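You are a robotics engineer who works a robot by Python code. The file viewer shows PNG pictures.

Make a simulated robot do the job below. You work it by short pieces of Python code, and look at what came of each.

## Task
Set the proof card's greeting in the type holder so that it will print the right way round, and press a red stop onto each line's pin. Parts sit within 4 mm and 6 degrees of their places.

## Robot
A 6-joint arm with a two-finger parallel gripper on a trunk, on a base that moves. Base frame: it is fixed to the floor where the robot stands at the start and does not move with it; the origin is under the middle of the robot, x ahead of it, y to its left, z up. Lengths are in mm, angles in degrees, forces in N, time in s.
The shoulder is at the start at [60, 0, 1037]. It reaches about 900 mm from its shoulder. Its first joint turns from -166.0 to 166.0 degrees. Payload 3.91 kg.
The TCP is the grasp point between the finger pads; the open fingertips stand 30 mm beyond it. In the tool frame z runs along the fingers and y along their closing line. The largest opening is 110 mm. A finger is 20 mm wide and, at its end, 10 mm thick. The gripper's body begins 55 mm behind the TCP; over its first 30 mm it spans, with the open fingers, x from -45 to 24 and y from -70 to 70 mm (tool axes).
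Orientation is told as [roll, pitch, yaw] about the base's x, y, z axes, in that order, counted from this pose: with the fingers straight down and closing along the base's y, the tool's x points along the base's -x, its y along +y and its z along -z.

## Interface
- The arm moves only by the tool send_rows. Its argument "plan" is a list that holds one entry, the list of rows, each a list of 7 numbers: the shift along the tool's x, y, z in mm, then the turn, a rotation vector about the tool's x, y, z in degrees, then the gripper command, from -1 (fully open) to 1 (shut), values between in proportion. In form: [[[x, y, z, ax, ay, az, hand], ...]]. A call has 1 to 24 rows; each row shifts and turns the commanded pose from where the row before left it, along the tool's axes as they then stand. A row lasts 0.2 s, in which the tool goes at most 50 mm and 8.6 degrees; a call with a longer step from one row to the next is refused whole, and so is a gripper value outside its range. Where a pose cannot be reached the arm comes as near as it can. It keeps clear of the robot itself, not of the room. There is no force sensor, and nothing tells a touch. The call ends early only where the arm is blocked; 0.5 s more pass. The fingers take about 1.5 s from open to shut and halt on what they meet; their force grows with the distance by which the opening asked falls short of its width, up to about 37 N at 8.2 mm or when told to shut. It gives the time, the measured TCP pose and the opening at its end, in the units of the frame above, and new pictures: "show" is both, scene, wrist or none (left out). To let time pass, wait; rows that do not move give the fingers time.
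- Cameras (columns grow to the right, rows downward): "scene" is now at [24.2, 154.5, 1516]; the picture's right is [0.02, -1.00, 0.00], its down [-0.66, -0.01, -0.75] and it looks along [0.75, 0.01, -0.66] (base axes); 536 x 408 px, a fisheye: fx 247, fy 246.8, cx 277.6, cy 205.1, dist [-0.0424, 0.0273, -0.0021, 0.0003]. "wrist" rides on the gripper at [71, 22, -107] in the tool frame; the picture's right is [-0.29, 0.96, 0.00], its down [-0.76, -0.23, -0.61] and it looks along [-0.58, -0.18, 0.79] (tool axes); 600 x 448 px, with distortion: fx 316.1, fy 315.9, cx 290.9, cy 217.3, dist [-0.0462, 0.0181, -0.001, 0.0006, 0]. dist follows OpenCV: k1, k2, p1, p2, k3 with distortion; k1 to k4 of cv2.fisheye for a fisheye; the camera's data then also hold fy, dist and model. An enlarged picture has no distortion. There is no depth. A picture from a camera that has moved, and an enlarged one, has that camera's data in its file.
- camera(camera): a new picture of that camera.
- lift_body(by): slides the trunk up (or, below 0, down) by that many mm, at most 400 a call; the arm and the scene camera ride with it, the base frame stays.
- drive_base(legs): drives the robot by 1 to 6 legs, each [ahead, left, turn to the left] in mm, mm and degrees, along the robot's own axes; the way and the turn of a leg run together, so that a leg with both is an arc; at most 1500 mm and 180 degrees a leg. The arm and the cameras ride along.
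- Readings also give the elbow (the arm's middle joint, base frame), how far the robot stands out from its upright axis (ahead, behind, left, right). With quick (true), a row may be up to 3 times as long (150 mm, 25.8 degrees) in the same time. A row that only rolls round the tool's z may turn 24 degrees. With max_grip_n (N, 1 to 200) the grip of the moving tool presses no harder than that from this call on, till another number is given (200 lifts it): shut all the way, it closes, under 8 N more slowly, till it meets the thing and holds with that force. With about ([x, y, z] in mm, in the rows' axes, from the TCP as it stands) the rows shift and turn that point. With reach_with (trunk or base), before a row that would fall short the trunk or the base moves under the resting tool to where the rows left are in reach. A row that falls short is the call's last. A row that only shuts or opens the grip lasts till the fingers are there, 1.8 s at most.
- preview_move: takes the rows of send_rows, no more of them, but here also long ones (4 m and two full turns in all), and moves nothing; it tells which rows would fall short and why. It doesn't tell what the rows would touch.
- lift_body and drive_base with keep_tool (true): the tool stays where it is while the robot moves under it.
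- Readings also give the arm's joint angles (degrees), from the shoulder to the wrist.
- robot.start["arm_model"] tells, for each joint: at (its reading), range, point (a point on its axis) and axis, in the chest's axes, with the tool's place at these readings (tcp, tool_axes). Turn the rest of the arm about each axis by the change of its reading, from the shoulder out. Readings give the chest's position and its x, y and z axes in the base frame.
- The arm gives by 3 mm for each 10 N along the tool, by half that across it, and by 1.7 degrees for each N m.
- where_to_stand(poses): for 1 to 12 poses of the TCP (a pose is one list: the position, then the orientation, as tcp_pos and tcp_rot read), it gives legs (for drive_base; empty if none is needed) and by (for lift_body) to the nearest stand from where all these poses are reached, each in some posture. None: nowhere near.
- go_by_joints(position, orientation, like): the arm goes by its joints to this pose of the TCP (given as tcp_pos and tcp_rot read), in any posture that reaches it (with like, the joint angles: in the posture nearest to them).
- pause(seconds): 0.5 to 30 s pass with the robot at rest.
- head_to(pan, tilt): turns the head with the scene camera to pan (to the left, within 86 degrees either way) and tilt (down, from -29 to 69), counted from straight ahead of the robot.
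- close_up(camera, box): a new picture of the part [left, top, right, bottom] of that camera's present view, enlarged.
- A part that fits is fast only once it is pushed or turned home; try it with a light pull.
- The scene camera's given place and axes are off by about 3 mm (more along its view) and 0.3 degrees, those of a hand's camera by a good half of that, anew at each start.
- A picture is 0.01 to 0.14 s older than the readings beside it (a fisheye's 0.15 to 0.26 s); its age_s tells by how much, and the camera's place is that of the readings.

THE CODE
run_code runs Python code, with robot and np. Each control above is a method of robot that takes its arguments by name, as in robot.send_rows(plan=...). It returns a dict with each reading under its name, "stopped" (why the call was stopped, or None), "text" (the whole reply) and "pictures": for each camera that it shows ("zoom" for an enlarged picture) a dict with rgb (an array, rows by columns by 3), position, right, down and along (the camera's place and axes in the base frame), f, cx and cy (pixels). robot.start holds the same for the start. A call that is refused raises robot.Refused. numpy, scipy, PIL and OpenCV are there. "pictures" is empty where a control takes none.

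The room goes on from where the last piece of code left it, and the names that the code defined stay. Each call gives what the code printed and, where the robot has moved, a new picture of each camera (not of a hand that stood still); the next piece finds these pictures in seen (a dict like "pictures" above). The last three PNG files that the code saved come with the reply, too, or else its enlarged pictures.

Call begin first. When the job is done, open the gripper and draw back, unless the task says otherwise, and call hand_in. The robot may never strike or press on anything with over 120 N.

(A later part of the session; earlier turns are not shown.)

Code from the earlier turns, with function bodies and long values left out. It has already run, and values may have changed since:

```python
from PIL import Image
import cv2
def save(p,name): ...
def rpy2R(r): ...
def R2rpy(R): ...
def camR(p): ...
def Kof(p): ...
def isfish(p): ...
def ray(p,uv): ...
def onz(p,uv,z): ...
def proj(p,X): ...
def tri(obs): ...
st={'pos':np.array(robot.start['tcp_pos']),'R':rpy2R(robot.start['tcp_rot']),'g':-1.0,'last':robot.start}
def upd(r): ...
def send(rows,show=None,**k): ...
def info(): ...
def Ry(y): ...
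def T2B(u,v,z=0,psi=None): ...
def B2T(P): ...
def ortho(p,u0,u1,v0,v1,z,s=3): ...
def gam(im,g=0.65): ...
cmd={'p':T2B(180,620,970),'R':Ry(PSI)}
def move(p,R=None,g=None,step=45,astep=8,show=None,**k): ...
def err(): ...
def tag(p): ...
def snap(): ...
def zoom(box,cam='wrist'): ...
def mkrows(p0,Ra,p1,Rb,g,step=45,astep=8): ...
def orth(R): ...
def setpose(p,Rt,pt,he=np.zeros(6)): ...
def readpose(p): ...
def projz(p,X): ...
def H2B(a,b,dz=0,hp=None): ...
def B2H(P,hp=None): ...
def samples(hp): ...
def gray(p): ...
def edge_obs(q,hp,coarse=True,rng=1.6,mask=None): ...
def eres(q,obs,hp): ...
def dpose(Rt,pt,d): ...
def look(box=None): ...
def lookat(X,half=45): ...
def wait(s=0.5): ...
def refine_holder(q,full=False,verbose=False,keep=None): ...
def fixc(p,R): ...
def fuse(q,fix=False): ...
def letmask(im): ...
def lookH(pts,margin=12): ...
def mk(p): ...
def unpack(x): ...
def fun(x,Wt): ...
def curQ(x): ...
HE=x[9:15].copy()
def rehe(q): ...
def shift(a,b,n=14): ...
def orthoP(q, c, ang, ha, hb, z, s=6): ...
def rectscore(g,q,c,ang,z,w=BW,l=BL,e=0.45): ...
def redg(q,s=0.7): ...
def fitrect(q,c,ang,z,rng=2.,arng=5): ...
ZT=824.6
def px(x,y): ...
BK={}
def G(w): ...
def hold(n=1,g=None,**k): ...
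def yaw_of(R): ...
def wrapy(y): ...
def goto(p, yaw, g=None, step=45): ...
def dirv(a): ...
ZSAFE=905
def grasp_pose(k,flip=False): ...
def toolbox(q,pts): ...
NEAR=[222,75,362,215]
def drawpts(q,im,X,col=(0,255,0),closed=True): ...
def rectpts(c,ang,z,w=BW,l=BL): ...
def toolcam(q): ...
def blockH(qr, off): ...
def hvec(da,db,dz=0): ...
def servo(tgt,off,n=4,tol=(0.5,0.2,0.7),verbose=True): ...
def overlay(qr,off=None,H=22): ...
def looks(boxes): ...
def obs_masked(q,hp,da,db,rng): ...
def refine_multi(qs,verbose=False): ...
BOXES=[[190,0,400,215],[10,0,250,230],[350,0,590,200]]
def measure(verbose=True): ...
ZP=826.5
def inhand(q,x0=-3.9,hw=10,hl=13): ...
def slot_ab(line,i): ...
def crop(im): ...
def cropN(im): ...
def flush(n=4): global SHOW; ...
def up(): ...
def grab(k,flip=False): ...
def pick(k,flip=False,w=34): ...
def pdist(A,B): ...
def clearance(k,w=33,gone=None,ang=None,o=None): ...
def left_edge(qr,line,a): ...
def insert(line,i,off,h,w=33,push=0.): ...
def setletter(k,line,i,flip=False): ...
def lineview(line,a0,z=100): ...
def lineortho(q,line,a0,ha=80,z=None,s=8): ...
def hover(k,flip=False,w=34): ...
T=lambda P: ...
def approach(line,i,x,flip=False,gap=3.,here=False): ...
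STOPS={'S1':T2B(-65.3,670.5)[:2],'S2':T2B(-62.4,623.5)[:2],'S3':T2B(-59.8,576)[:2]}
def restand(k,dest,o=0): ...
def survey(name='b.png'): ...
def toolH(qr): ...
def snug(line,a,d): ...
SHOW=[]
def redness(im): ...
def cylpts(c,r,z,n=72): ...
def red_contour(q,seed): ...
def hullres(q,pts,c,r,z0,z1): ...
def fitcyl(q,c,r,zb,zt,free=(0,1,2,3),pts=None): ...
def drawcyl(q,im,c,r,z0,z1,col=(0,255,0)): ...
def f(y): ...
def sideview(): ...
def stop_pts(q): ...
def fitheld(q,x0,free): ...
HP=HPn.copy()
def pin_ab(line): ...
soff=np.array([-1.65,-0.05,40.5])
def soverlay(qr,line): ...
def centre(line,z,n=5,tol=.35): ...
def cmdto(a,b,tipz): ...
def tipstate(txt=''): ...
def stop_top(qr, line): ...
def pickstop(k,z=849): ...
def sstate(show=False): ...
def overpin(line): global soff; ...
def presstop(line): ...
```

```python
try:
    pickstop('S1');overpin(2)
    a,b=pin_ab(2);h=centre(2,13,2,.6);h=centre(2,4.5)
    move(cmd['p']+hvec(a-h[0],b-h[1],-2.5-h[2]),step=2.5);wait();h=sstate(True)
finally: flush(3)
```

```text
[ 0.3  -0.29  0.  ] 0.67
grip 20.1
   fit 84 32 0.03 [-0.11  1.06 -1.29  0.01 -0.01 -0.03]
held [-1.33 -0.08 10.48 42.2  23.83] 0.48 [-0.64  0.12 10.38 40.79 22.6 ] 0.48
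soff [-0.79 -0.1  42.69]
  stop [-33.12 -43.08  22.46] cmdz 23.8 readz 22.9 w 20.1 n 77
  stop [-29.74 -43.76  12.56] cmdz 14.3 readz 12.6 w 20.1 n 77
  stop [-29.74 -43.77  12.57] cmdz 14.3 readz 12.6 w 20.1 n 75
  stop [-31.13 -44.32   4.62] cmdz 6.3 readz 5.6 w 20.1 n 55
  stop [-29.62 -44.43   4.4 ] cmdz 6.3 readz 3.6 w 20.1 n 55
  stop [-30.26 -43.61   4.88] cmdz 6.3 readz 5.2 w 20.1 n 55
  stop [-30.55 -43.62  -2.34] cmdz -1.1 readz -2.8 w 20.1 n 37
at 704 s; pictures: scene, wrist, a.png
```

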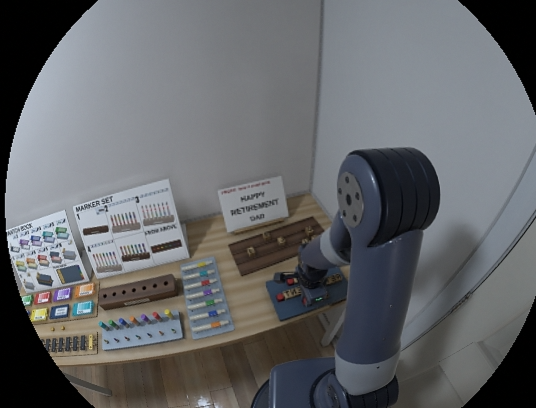

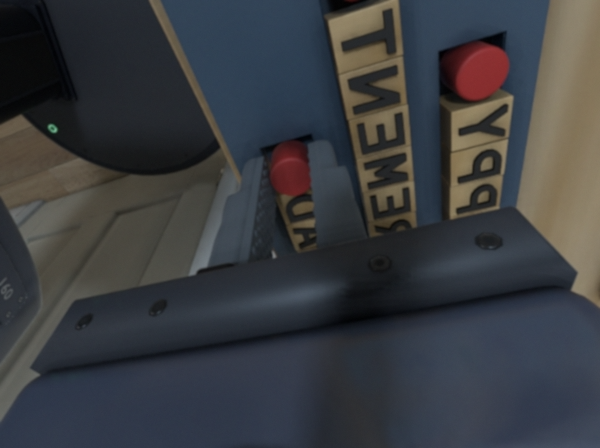

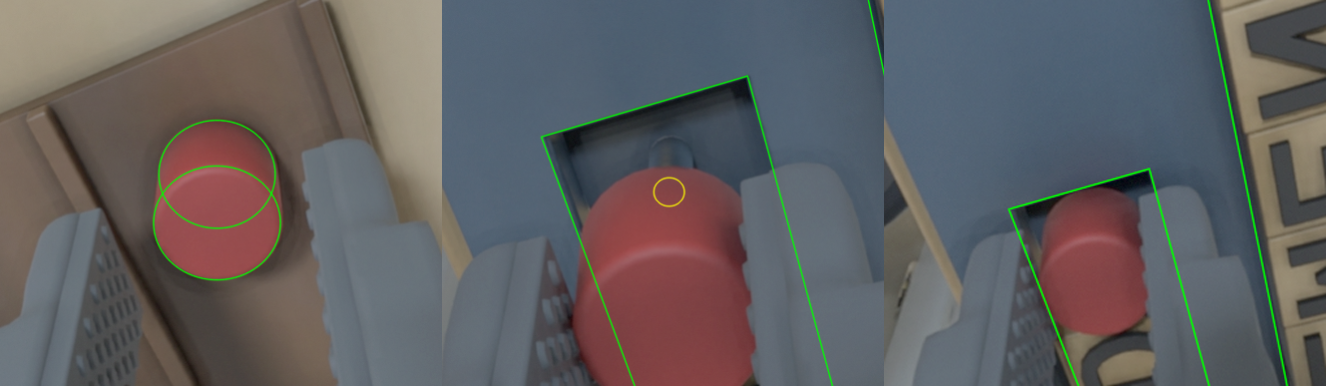

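```python
try:
    for i in range(6):
        move(cmd['p']+hvec(0,0,-2.4),step=2.5);wait();h=sstate(i in(2,5))
        if st['pos'][2]-cmd['p'][2]>6.5: break
    print('unload and pull')
    move(cmd['p']+hvec(0,0,-9.0-(cmd['p'][2]-HP[2]-soff[2])),step=2);wait();sstate(True)
    move(cmd['p']+hvec(0,0,1.5),step=2);wait();sstate(True)
    move(cmd['p']+hvec(0,0,1.0),step=2);wait();sstate(True)
finally: flush(3)
```

```text
stop [-30.48 -43.6   -3.83] cmdz -3.5 readz -3.1 w 20.1 n 37
  stop [-30.45 -43.61  -5.28] cmdz -5.9 readz -4.8 w 20.1 n 38
  stop [-30.45 -43.58  -7.52] cmdz -8.3 readz -7.2 w 20.1 n 38
  stop [-30.34 -43.56  -9.57] cmdz -10.7 readz -9.1 w 20.1 n 37
  stop [-30.22 -43.46 -10.06] cmdz -13.1 readz -9.2 w 20.1 n 36
  stop [-30.28 -43.56 -11.43] cmdz -15.5 readz -11.1 w 20.1 n 36
unload and pull
  stop [-30.58 -43.74 -10.62] cmdz -9.0 readz -11.1 w 20.0 n 36
  stop [-30.66 -43.8  -10.36] cmdz -7.5 readz -11.1 w 20.0 n 35
  stop [-30.74 -43.84 -10.02] cmdz -6.5 readz -10.9 w 20.0 n 35
at 713 s; pictures: scene, wrist, a.png
```

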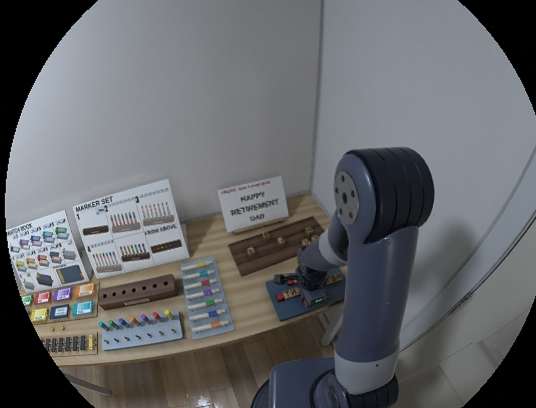

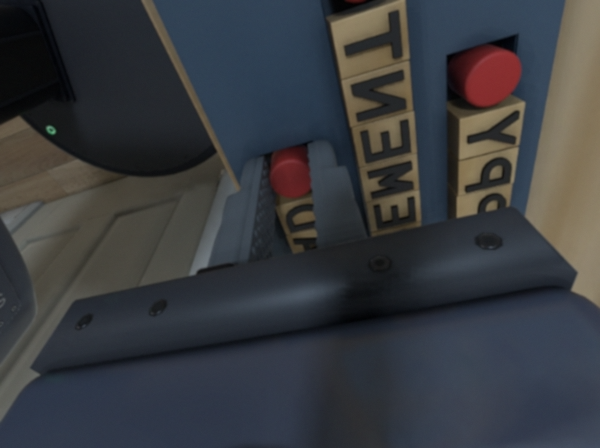

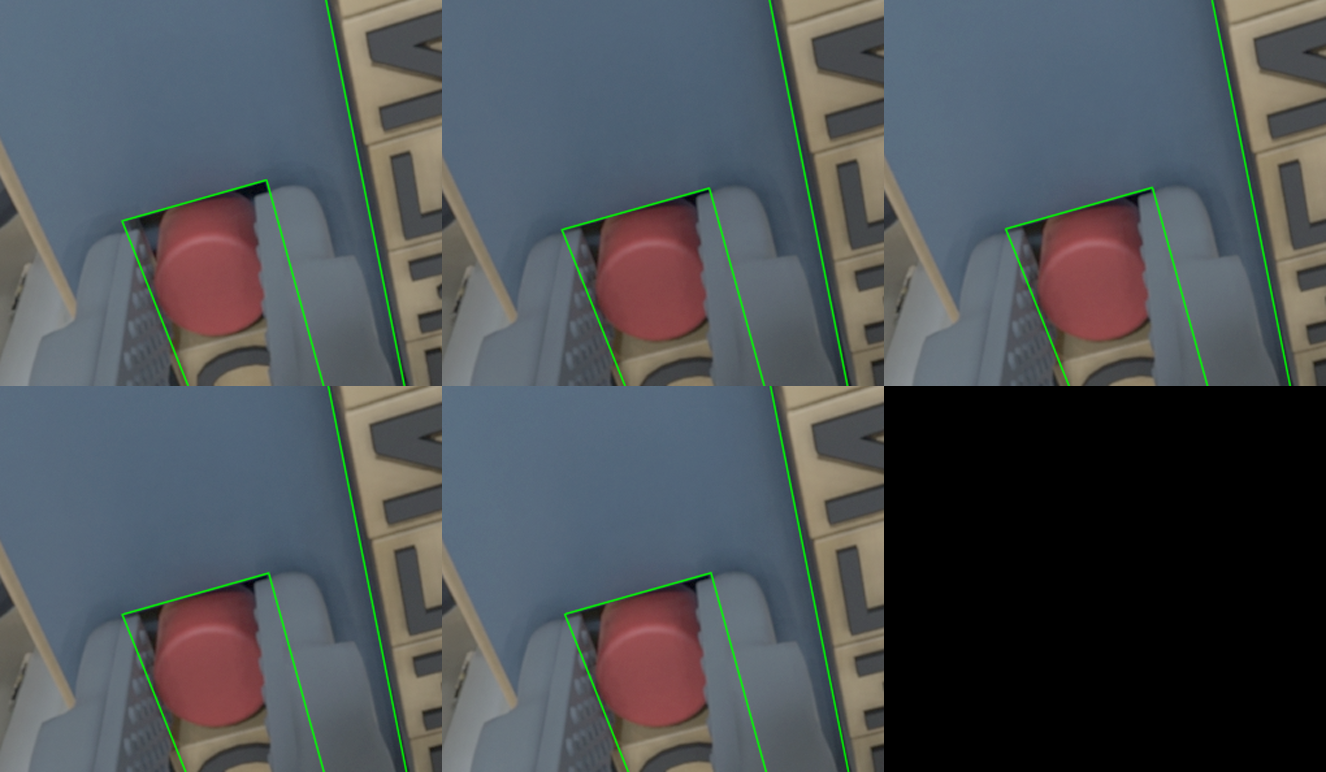

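```python
def pulltest(line):
    a,b=pin_ab(line);up();goto([*H2B(a-2,b)[:2],ZSAFE],HP[3]-90,G(29));move(H2B(a-2,b,30+20),step=25);wait();h,qr=tipstate();print('top',stop_top(qr,line))
    move(cmd['p']+hvec(a-2-h[0],b-h[1],4.2-h[2]),step=6);wait();hold(1,1.0,max_grip_n=25);hold(1);print('grip',st['w']);z0=st['pos'][2];i0=gam(look(BOXES[0])['rgb'])
    move(cmd['p']+hvec(0,0,2.8),step=1.5);wait();print('pull: hand rose',round(st['pos'][2]-z0,1));i1=gam(look(BOXES[0])['rgb'])
    print('picture shift px',shift(i0[100:300,150:450,2].astype(float),i1[100:300,150:450,2].astype(float)).round(1));SHOW.append(crop(i0));SHOW.append(crop(i1))
    move(cmd['p']+hvec(0,0,-2.8),step=1.5);wait();presstop(line)
try:
    move(cmd['p']+hvec(0,0,-3),step=2);wait();presstop(2);SHOW=[]
    pulltest(0);pulltest(1)
finally: flush(5)
```

```text
tip [-34.21 -43.7   21.24] cmd 23.2 read 21.6 n 52 
top 10.9
  cmd 13.7 read 13.2
  cmd 10.9 read 12.9
  cmd 8.1 read 12.9
  cmd 5.3 read 12.9
  cmd 2.5 read 12.8
  tip [-33.36 -43.31  24.29] cmd 26.5 read 24.4 n 58 
top 10.7
  tip [-53.89  44.46  18.32] cmd 20.0 read 17.8 n 56 
top 10.85
grip 19.9
pull: hand rose 0.4
picture shift px [0. 0.]
  tip [-53.67  44.32  23.92] cmd 25.9 read 23.3 n 61 
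top 10.85
  cmd 13.7 read 12.9
  cmd 10.9 read 12.9
  cmd 8.1 read 12.8
  cmd 5.3 read 12.8
  cmd 2.5 read 12.8
  tip [-54.44  43.83  24.48] cmd 26.5 read 24.7 n 63 
top 10.6
  tip [-104.36    1.05   19.11] cmd 20.0 read 17.9 n 14 
top 10.85
grip 20.2
pull: hand rose 0.0
picture shift px [0.1 0. ]
  tip [-104.9    -0.52   23.84] cmd 25.1 read 22.7 n 13 
top 11.15
  cmd 12.9 read 13.5
  cmd 10.1 read 13.5
  cmd 7.3 read 13.4
  cmd 4.5 read 13.4
  cmd 1.7 read 13.4
  tip [-104.34   -0.09   25.32] cmd 25.7 read 24.6 n 13 
top 10.8
at 768 s; pictures: scene, wrist
```

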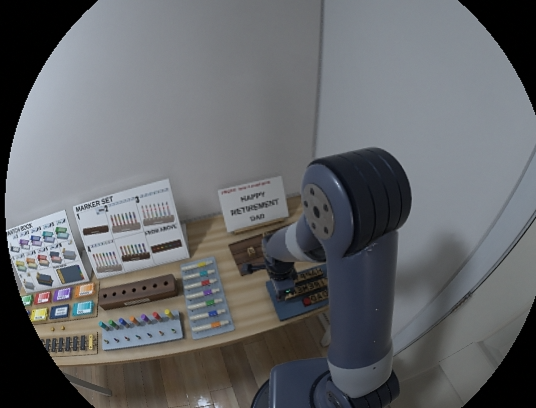

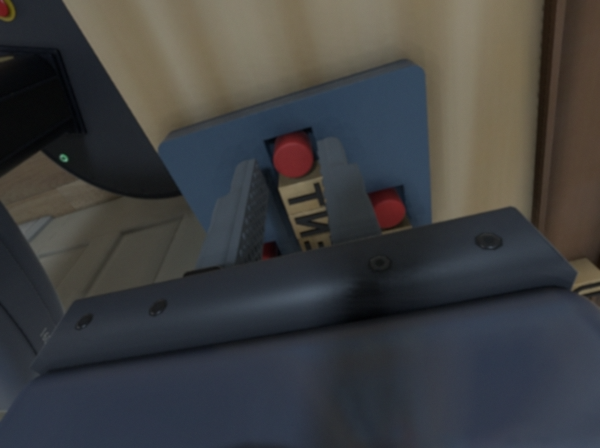

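```python
up();goto(H2B(10,-25,200),HP[3],-1.0);hold(2);wait()
qs=refine_multi(looks([[170,0,430,190],[10,0,250,200],[350,0,590,200]]),True)
im=gam(orthoP(qs[0],H2B(0,0),HP[3],132,75,ZP,5));Image.fromarray(np.vstack([im,im[:,::-1]])).save('final1.png')
goto(T2B(110,590,1040),HP[3]);wait();q=fuse(look([150,0,440,200]))
o=gam(ortho(q,-90,290,550,710,ZT,4)).copy()
for k in 'BFLOUV':
    P=B2T(rectpts(BK[k]['c'],BK[k]['ang'],ZT));cv2.polylines(o,[np.c_[(P[:,0]+90)*4,(710-P[:,1])*4].round().astype(np.int32)],True,(0,255,0),1)
Image.fromarray(o).save('final2.png')
goto(T2B(190,330,1100),HP[3]);wait();info()
z=robot.close_up(camera='scene',box=[205,165,375,335])['pictures']['zoom'];Image.fromarray(gam(z['rgb'])).save('final3.png')
```

```text
fit 134 16 0.05 [ 0.13 -0.46 -1.2  -0.04  0.02 -0.04]
t 778.6 pos [375.3, -44.6, 1102.2] rot [-0.1, 0.1, 19.8] w 109.5 J [8.1, 3.9, 0.0, 97.6, -0.1, 78.6, -27.8]
at 779 s; pictures: scene, wrist, final1.png, final2.png, final3.png
```

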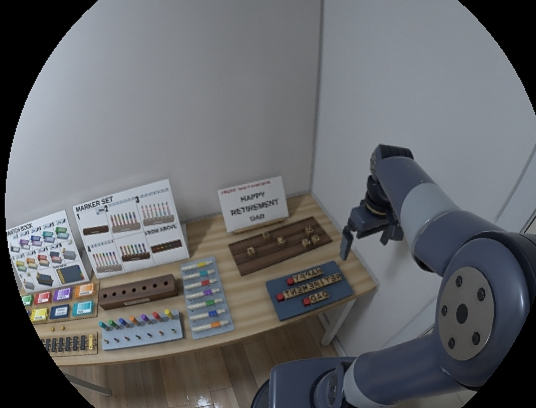

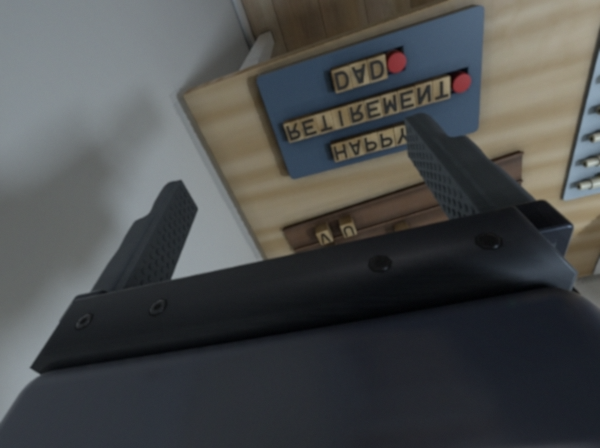

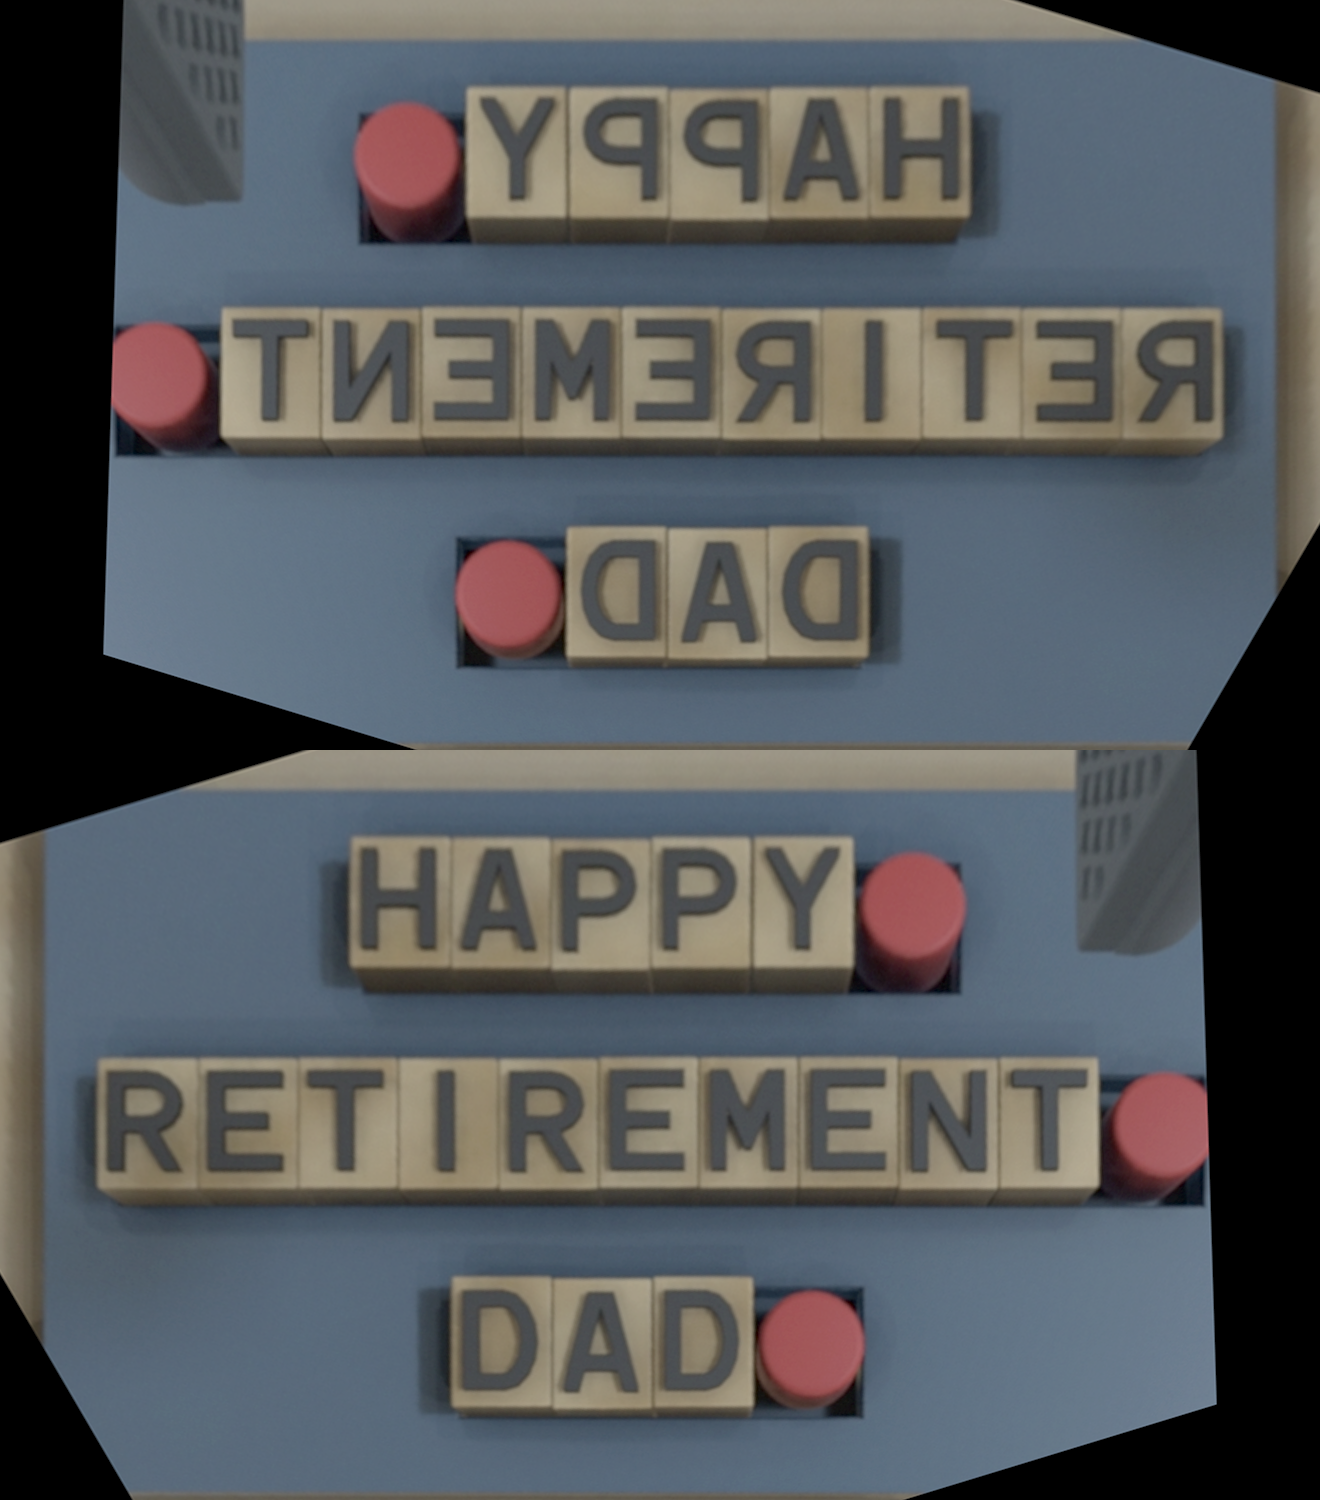

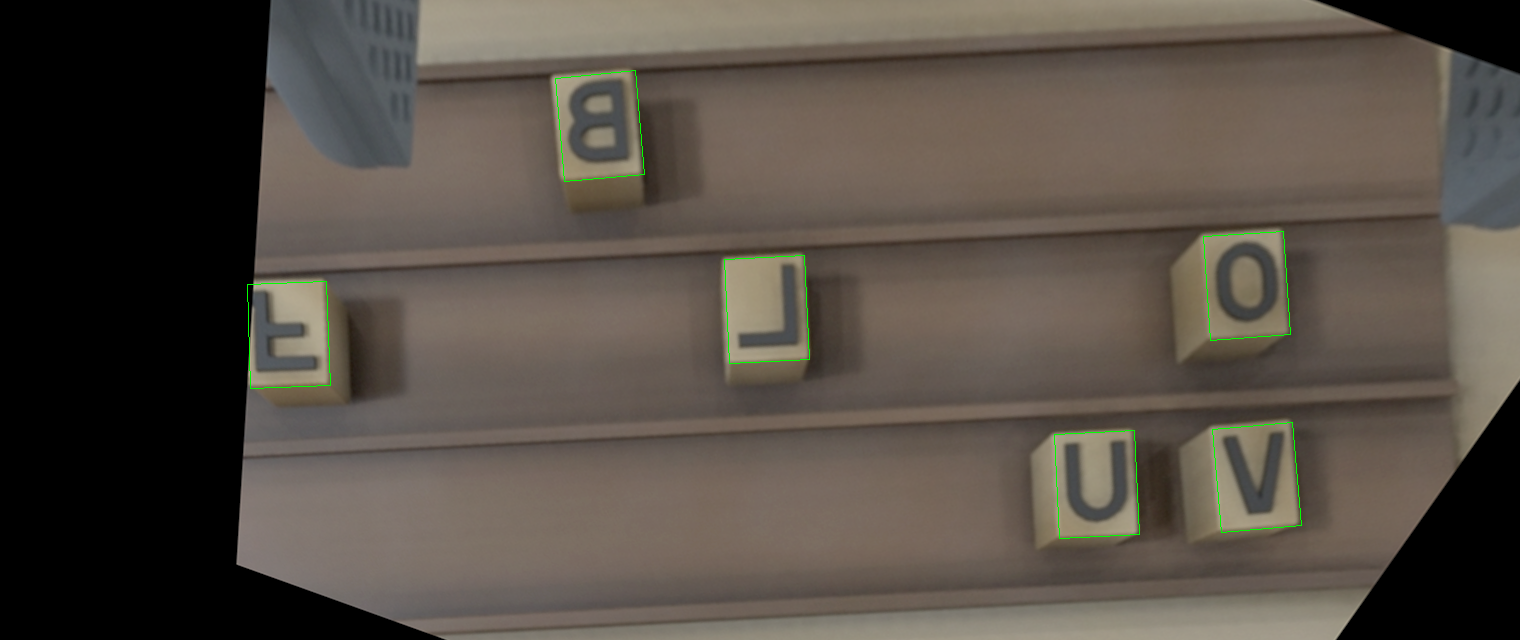

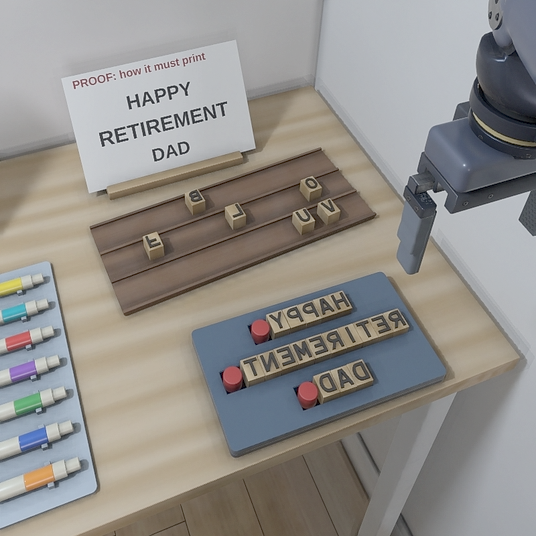

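Request:
hand_in()

```text
Handed in.
```

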